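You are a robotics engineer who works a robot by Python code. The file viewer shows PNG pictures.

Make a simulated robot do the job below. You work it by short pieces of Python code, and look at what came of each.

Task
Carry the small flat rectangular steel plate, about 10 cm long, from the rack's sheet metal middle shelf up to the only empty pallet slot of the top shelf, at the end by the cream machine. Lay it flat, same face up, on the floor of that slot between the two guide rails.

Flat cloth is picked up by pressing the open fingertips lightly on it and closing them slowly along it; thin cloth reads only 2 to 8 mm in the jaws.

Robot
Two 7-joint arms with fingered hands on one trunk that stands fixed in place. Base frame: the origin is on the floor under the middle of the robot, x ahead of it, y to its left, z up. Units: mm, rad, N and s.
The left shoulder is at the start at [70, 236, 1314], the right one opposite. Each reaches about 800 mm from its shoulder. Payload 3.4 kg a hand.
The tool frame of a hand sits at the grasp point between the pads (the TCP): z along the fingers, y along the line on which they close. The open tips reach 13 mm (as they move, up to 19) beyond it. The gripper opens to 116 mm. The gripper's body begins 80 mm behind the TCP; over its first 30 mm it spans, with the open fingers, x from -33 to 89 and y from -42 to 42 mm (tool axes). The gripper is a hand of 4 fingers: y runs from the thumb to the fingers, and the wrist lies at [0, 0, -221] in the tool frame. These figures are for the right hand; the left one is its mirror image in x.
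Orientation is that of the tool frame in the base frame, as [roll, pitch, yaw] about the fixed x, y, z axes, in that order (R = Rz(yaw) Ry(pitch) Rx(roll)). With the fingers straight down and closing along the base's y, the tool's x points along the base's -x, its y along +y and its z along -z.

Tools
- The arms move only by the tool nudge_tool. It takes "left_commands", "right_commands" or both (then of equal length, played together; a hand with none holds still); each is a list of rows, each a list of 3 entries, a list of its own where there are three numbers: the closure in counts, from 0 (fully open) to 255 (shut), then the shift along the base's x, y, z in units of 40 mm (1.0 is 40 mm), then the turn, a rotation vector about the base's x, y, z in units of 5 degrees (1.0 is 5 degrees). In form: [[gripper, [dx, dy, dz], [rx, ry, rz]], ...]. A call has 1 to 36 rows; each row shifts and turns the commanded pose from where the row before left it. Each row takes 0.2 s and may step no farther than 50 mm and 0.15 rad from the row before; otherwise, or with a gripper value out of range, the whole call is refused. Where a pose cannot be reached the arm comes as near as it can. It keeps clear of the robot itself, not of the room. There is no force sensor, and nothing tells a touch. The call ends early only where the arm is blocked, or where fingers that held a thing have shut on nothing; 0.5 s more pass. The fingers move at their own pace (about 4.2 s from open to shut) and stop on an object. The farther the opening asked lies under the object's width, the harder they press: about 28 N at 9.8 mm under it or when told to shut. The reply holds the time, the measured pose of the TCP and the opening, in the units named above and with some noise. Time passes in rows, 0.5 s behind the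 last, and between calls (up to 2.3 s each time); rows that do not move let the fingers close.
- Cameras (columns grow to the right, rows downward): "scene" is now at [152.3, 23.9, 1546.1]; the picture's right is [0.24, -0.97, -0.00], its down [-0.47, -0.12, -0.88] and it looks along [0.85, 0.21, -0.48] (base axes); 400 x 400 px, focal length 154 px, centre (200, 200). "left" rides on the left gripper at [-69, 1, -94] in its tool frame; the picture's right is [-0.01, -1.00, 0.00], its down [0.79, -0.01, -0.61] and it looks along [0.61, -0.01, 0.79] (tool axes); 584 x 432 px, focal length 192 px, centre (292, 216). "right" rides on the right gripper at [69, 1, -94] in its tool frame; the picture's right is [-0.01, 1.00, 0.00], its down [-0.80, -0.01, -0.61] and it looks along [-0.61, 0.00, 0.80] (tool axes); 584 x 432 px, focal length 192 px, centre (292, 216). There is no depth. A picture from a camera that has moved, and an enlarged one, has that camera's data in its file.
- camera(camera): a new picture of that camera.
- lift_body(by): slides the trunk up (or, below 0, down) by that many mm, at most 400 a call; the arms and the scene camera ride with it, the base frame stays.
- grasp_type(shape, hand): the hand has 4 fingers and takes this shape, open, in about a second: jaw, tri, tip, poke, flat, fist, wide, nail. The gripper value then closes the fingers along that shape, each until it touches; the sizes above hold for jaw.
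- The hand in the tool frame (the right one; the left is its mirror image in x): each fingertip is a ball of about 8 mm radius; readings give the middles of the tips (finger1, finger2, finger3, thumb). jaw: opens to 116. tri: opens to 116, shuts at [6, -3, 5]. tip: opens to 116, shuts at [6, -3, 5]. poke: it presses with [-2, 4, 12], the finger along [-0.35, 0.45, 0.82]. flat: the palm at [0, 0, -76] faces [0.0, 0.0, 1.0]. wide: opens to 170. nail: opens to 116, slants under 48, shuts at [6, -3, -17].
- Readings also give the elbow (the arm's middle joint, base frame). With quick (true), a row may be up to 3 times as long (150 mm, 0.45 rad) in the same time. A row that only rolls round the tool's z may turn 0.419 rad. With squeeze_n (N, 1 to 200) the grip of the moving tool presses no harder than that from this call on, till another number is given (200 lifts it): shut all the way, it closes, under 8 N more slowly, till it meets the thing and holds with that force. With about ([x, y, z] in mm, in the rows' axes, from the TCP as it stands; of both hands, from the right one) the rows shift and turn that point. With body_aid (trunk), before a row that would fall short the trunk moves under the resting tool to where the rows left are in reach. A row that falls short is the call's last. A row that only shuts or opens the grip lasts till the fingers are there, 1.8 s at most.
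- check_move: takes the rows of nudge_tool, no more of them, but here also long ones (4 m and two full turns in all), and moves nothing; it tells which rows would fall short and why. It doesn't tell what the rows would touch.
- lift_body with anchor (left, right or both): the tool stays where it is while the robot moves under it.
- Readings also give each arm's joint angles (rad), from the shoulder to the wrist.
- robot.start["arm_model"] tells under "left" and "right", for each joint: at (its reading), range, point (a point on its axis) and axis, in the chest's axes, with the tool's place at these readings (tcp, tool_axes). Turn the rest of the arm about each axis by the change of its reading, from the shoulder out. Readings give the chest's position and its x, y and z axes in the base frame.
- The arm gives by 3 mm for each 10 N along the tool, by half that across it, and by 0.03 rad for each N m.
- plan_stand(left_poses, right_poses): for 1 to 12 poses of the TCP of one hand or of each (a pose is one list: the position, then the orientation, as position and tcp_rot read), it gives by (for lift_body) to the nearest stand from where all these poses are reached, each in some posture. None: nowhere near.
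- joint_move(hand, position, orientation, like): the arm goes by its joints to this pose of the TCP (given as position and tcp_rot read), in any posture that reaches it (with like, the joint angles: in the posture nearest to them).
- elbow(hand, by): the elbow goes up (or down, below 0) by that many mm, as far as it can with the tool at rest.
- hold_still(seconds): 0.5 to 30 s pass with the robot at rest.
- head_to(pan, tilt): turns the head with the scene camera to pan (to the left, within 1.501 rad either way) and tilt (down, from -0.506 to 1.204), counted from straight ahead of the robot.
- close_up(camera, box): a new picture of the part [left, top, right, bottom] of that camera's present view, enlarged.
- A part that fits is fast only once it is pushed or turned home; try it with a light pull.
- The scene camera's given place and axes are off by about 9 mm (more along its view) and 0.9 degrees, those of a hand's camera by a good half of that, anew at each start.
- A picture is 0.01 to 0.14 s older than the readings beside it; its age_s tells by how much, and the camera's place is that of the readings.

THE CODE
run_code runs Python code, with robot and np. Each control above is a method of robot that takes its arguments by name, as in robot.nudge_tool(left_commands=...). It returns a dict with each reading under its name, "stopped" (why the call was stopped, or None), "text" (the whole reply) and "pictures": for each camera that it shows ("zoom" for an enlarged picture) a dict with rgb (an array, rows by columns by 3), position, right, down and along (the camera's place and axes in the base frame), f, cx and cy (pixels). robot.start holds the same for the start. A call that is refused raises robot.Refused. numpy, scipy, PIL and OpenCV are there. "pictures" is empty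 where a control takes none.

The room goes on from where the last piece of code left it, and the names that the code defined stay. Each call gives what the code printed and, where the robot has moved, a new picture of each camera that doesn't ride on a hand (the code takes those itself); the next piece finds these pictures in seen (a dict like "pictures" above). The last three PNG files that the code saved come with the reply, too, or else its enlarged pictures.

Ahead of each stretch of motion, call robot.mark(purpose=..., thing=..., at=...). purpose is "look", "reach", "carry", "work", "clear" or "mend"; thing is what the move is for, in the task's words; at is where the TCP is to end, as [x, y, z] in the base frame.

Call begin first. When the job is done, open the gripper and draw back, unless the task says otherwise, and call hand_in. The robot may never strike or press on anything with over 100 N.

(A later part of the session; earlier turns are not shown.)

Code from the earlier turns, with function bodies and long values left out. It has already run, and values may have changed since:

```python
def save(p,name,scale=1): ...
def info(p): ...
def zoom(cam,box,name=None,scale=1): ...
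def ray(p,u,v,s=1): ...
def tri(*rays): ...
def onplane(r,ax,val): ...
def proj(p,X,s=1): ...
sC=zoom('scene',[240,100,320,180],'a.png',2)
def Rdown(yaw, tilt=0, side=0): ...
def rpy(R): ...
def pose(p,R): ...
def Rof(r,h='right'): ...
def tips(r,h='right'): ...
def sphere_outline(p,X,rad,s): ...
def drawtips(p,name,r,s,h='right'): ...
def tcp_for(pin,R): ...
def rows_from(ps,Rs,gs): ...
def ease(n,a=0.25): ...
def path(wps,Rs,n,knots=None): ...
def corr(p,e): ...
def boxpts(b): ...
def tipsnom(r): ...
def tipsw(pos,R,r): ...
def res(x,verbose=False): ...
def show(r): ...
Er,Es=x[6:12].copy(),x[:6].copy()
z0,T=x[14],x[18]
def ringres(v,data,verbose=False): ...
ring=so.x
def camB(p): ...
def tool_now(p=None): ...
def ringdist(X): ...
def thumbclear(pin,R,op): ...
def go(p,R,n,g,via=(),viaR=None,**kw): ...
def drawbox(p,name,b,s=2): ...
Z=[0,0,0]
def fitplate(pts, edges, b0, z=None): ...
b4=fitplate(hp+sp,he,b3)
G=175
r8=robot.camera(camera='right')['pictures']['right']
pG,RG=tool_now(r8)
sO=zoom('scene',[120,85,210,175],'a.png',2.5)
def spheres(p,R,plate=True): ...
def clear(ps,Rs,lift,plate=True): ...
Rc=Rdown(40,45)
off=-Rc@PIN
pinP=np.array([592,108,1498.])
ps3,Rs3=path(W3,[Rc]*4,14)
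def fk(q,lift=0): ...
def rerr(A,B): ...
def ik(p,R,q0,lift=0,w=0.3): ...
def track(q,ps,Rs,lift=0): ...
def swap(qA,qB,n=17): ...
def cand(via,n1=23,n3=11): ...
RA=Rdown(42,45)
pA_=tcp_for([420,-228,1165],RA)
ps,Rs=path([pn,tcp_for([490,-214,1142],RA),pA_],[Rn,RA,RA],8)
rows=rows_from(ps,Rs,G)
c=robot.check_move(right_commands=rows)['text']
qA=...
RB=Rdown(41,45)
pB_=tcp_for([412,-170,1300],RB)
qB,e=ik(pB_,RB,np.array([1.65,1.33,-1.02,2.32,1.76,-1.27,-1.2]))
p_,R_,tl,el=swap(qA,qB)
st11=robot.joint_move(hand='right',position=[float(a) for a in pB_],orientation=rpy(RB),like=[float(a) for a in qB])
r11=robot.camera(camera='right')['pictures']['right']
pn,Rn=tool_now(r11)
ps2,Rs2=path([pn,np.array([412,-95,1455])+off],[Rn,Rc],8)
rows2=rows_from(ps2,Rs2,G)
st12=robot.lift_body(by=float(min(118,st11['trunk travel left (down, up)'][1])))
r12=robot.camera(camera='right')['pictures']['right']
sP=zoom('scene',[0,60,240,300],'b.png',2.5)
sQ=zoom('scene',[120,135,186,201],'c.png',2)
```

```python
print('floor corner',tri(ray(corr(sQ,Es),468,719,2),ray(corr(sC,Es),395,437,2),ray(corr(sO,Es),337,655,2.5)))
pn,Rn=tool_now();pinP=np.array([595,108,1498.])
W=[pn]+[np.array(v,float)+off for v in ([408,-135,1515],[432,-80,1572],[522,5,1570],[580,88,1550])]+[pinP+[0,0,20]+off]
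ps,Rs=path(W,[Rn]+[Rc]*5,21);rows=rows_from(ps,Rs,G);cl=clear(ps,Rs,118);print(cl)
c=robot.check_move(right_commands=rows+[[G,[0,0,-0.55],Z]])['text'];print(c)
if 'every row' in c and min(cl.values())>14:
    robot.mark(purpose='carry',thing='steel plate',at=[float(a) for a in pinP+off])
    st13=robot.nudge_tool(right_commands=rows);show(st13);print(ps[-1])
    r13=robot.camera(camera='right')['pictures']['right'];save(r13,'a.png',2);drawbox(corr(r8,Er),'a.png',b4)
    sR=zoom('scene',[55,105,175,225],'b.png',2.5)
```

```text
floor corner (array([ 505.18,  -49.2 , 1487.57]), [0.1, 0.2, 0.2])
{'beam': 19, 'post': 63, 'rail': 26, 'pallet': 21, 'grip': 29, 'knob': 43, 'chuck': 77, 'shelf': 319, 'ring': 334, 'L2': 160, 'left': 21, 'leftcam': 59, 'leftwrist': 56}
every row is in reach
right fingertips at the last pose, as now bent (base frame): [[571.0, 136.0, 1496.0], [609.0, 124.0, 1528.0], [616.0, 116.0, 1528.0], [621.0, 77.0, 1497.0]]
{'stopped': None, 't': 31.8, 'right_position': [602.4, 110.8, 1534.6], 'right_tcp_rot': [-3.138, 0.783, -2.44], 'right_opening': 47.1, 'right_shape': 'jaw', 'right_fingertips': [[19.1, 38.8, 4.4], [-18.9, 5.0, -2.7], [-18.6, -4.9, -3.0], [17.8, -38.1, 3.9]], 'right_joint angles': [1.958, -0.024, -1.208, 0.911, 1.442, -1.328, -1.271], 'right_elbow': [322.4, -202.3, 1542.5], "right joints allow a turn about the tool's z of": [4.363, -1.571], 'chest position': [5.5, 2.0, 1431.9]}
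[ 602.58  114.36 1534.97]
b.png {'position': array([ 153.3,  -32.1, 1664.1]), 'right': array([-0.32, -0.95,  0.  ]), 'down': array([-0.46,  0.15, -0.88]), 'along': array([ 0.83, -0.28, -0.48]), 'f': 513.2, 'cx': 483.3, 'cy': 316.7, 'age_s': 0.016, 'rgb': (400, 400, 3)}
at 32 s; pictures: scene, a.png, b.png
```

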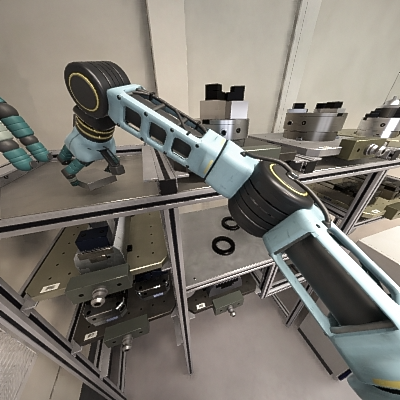

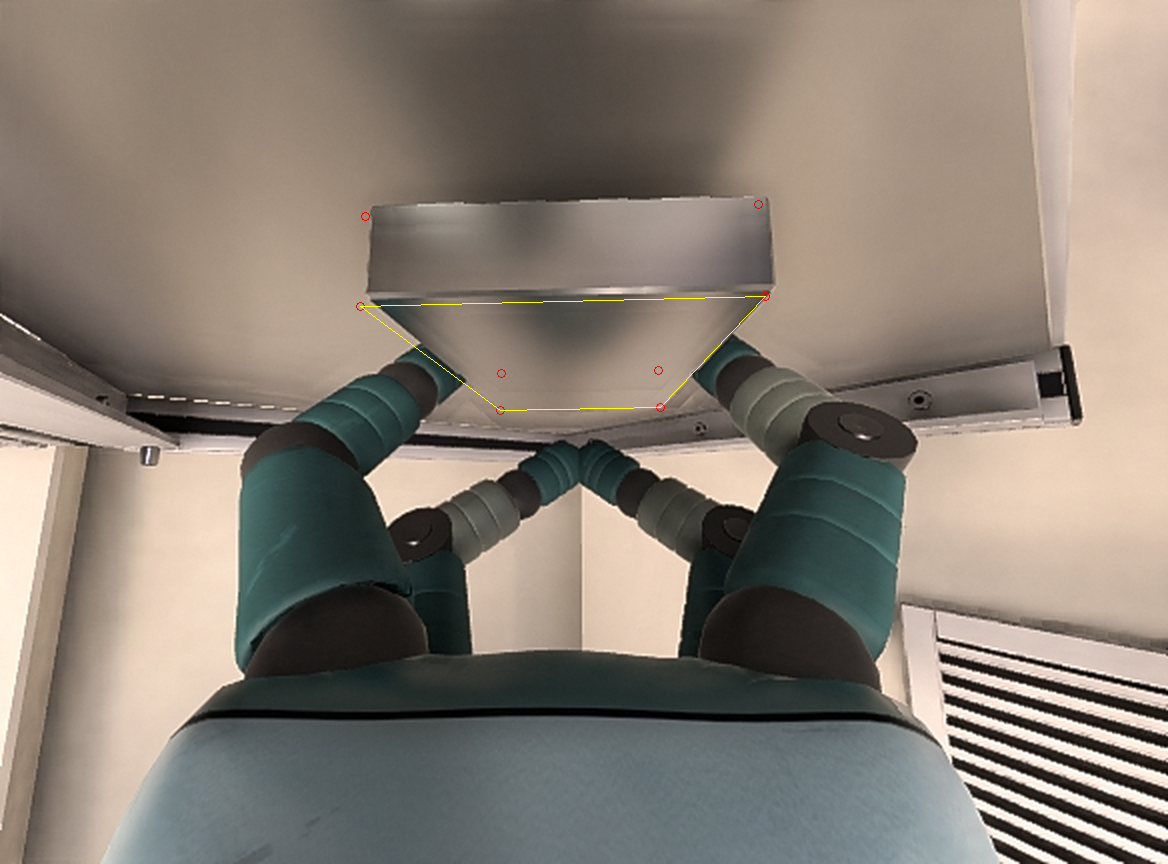

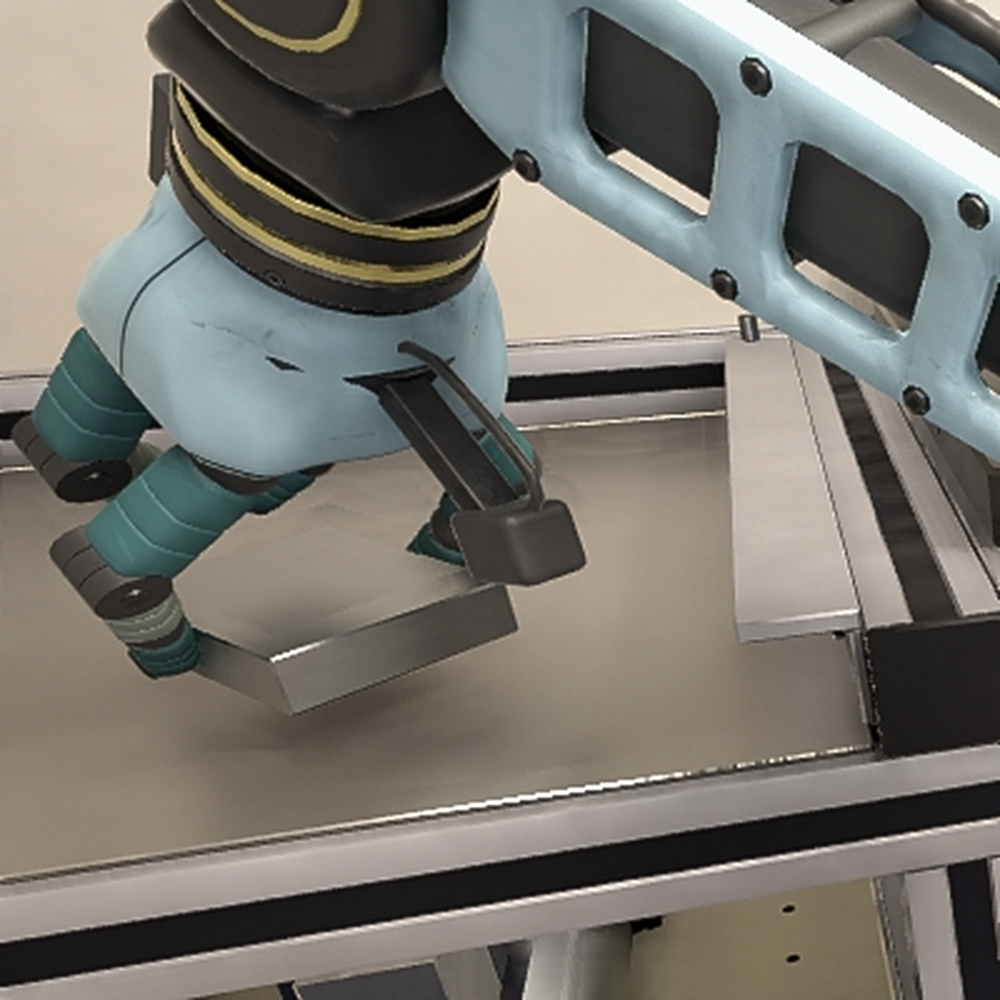

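```python
pn,Rn=tool_now();zt=1487.6+(pG[2]-z0)-1.0;print(pn,pG,zt)
pP=np.array([pn[0],pn[1],zt])
robot.mark(purpose='carry',thing='steel plate',at=[float(a) for a in pP])
ps=[pn+(pP-pn)*s for s in (0,.2,.5,.75,.9,1)]
st14=robot.nudge_tool(right_commands=rows_from(ps,[Rn]*6,G));show(st14)
r14=robot.camera(camera='right')['pictures']['right'];save(r14,'a.png',2);drawbox(corr(r8,Er),'a.png',b4);print(tool_now(r14)[0])
sS=zoom('scene',[65,140,145,220],'b.png',2.5)
```

```text
[ 602.75  113.11 1534.94] [ 569.02 -198.51 1115.15] 1512.5673981537977
{'stopped': None, 't': 33.3, 'right_position': [602.0, 112.0, 1514.1], 'right_tcp_rot': [3.141, 0.782, -2.441], 'right_opening': 47.1, 'right_shape': 'jaw', 'right_fingertips': [[19.1, 38.8, 4.4], [-18.9, 5.0, -2.7], [-18.6, -4.9, -3.0], [17.8, -38.1, 3.9]], 'right_joint angles': [1.927, 0.019, -1.25, 1.0, 1.443, -1.29, -1.223], 'right_elbow': [322.3, -213.0, 1531.9], "right joints allow a turn about the tool's z of": [4.189, -1.745], 'chest position': [4.1, 0.7, 1431.0]}
[ 601.67  112.61 1516.38]
b.png {'position': array([ 152.1,  -31.8, 1664.2]), 'right': array([-0.32, -0.95,  0.  ]), 'down': array([-0.46,  0.15, -0.88]), 'along': array([ 0.83, -0.28, -0.48]), 'f': 769.8, 'cx': 675.0, 'cy': 300.0, 'age_s': 0.043, 'rgb': (400, 400, 3)}
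at 33 s; pictures: scene, a.png, b.png
```

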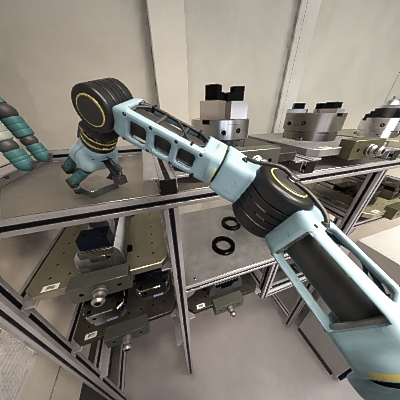

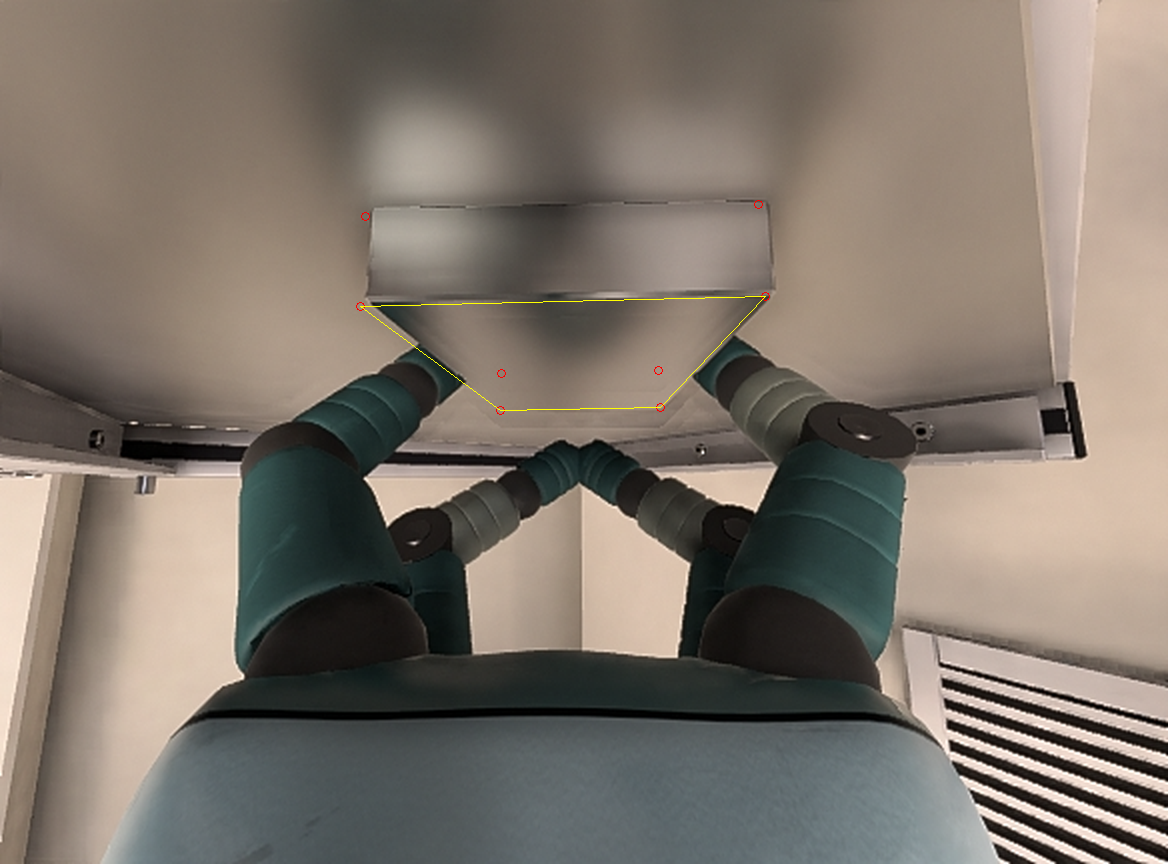

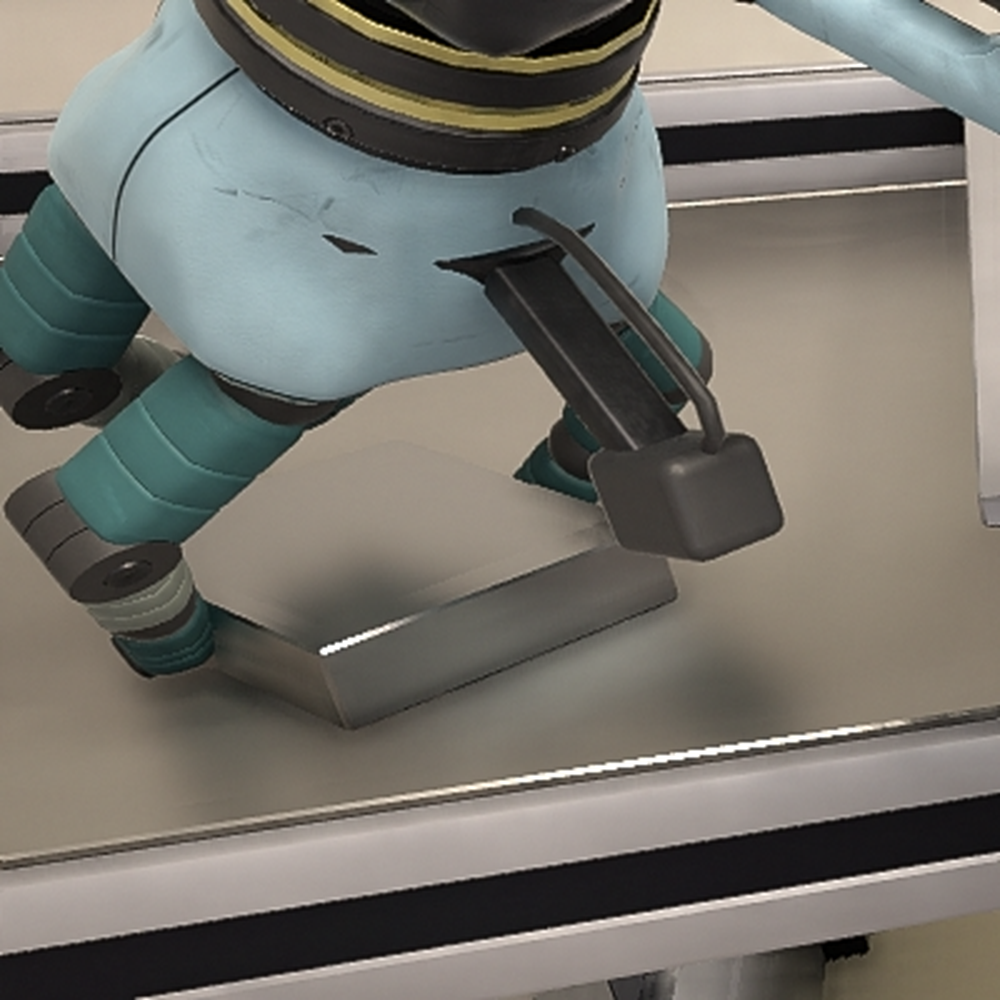

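```python
pn,Rn=tool_now()
W=[pn]+[np.array(v,float)+off for v in ([578,90,1545],[525,8,1572],[470,-50,1580])]
ps,Rs=path(W,[Rn]+[Rc]*3,10);rows=[[65,Z,Z]]+rows_from(ps,Rs,0);print(clear(ps,Rs,118,False))
c=robot.check_move(right_commands=rows)['text'];print(c)
if 'every row' in c:
    robot.mark(purpose='clear',thing='steel plate',at=[float(a) for a in ps[-1]])
    st15=robot.nudge_tool(right_commands=rows[:1]);show(st15)
    ft=np.array(st15['right_fingertips'])
    if ft[0,1]>45 and ft[3,1]<-45:
        st16=robot.nudge_tool(right_commands=rows[1:]);show(st16)
    r16=robot.camera(camera='right')['pictures']['right'];save(r16,'a.png',2)
    sT=zoom('scene',[60,135,150,225],'b.png',2.5)
    sU=zoom('scene',[180,190,270,280],'c.png',2)
    print('ring centre expected',proj(corr(sU,Es),np.r_[ring[:2],z0+16],2))
```

```text
{'beam': 3, 'post': 98, 'rail': 24, 'pallet': 23, 'grip': 76, 'knob': 142, 'chuck': 72, 'shelf': 434, 'ring': 498, 'L2': 221, 'left': 22, 'leftcam': 62, 'leftwrist': 58}
every row is in reach
right fingertips at the last pose, as now bent (base frame): [[447.0, -20.0, 1576.0], [485.0, -32.0, 1608.0], [491.0, -40.0, 1608.0], [497.0, -79.0, 1577.0]]
{'stopped': None, 't': 35.0, 'right_position': [602.3, 111.2, 1513.4], 'right_tcp_rot': [-3.138, 0.779, -2.438], 'right_opening': 86.7, 'right_shape': 'jaw', 'right_fingertips': [[19.0, 52.1, 5.3], [-18.8, 50.4, 5.4], [-18.8, -50.9, 5.1], [19.3, -50.6, 6.0]], 'right_joint angles': [1.925, 0.016, -1.251, 0.995, 1.443, -1.29, -1.23], 'right_elbow': [324.3, -211.9, 1534.3], "right joints allow a turn about the tool's z of": [4.189, -1.745], 'chest position': [3.7, 1.2, 1430.9]}
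{'stopped': None, 't': 38.4, 'right_position': [479.0, -43.6, 1592.6], 'right_tcp_rot': [-3.136, 0.781, -2.438], 'right_opening': 115.5, 'right_shape': 'jaw', 'right_fingertips': [[18.6, 65.7, 5.4], [-19.3, 66.3, 4.7], [-18.7, -66.0, 4.4], [18.2, -65.7, 5.6]], 'right_joint angles': [1.998, 0.56, -1.033, 1.637, 1.642, -1.592, -1.07], 'right_elbow': [288.5, -360.5, 1548.2], "right joints allow a turn about the tool's z of": [4.014, -1.92], 'chest position': [4.4, -0.7, 1433.1]}
b.png {'position': array([ 150.8,  -33.2, 1665.1]), 'right': array([-0.32, -0.95,  0.  ]), 'down': array([-0.46,  0.16, -0.88]), 'along': array([ 0.83, -0.28, -0.48]), 'f': 684.2, 'cx': 622.2, 'cy': 288.9, 'age_s': 0.02, 'rgb': (400, 400, 3)}
c.png {'position': array([ 150.8,  -33.2, 1665.1]), 'right': array([-0.32, -0.95,  0.  ]), 'down': array([-0.46,  0.16, -0.88]), 'along': array([ 0.83, -0.28, -0.48]), 'f': 684.2, 'cx': 88.9, 'cy': 44.4, 'age_s': 0.02, 'rgb': (400, 400, 3)}
ring centre expected [382.39 482.28]
at 38 s; pictures: scene, a.png, b.png, c.png
```

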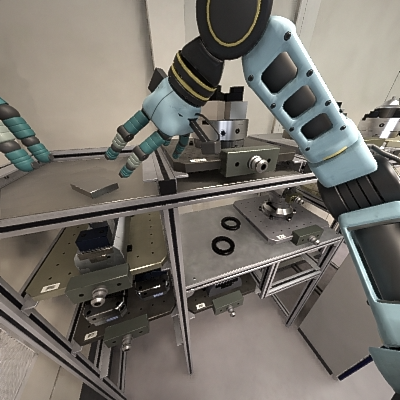

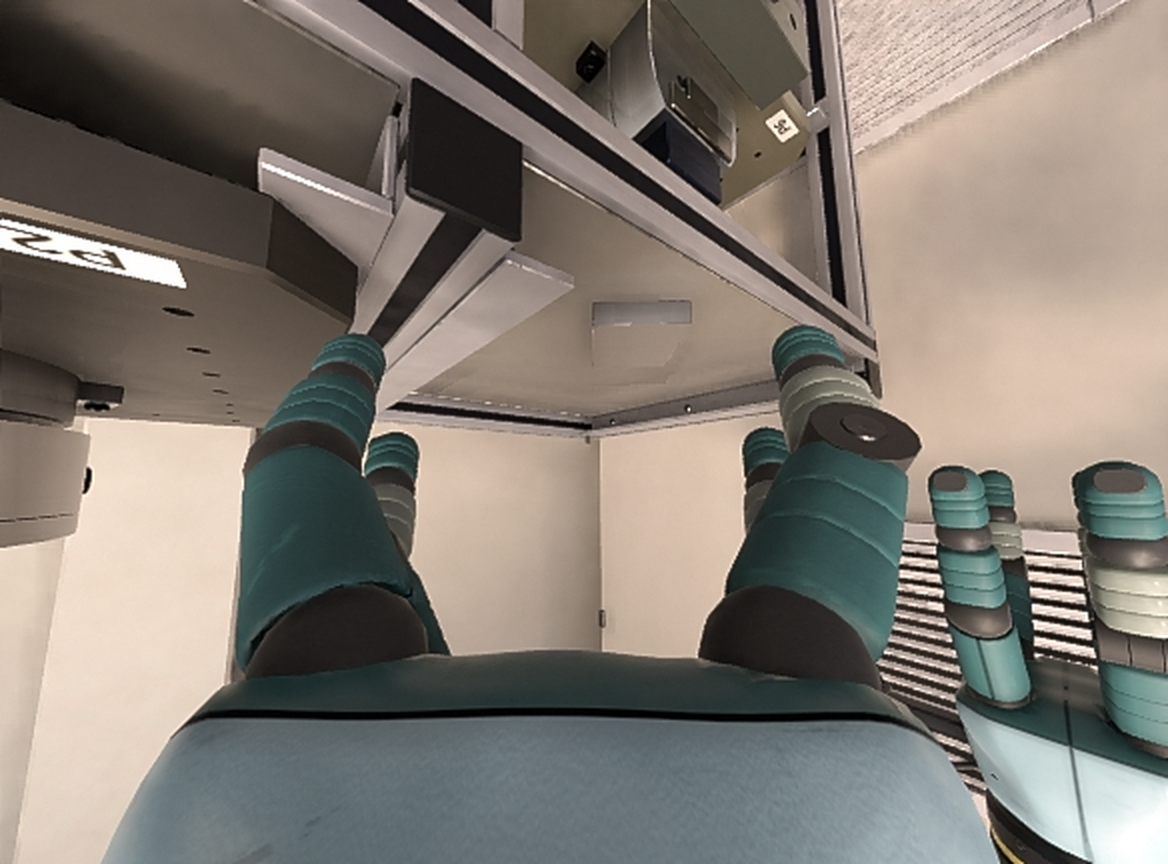

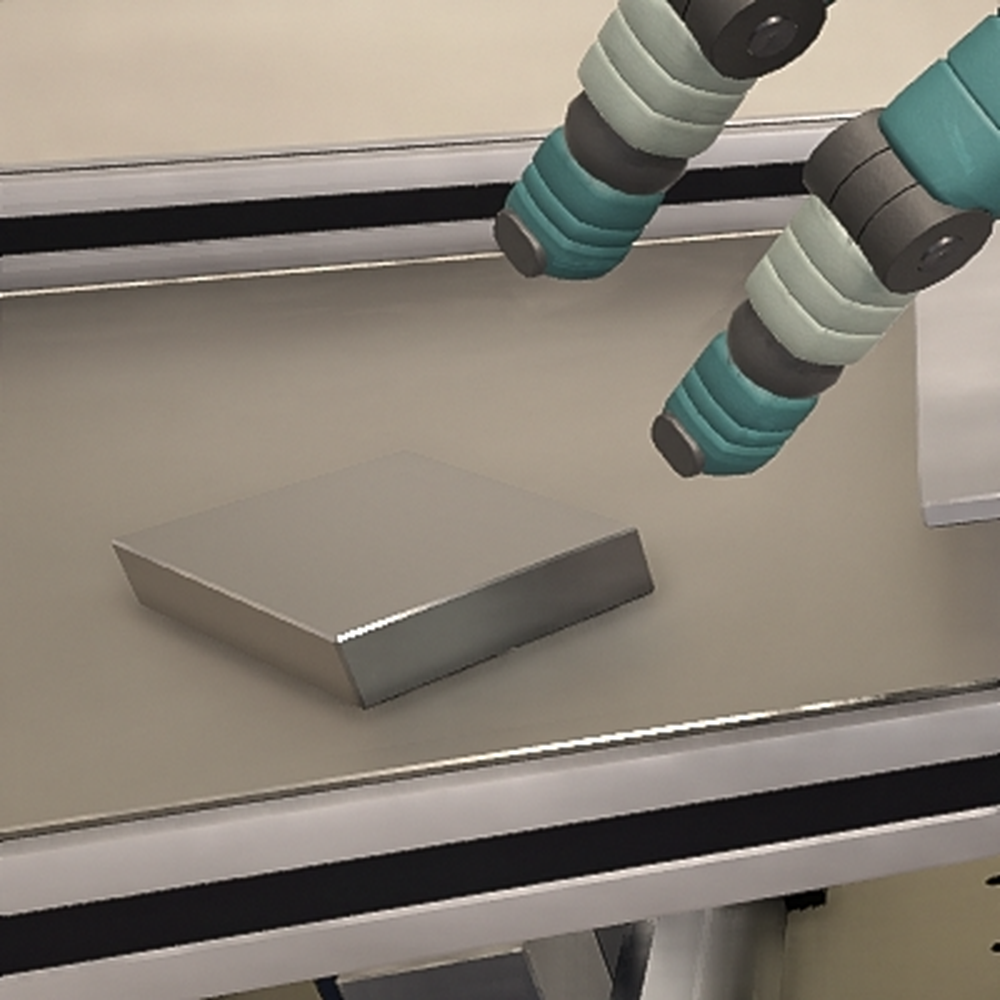

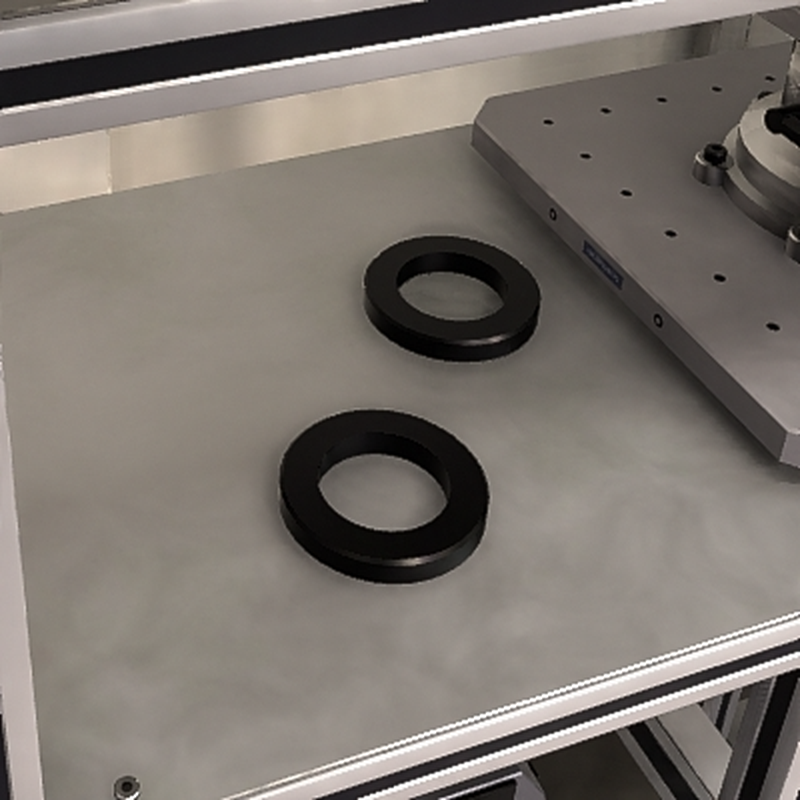

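Request:
hand_in()

```text
Handed in.
```

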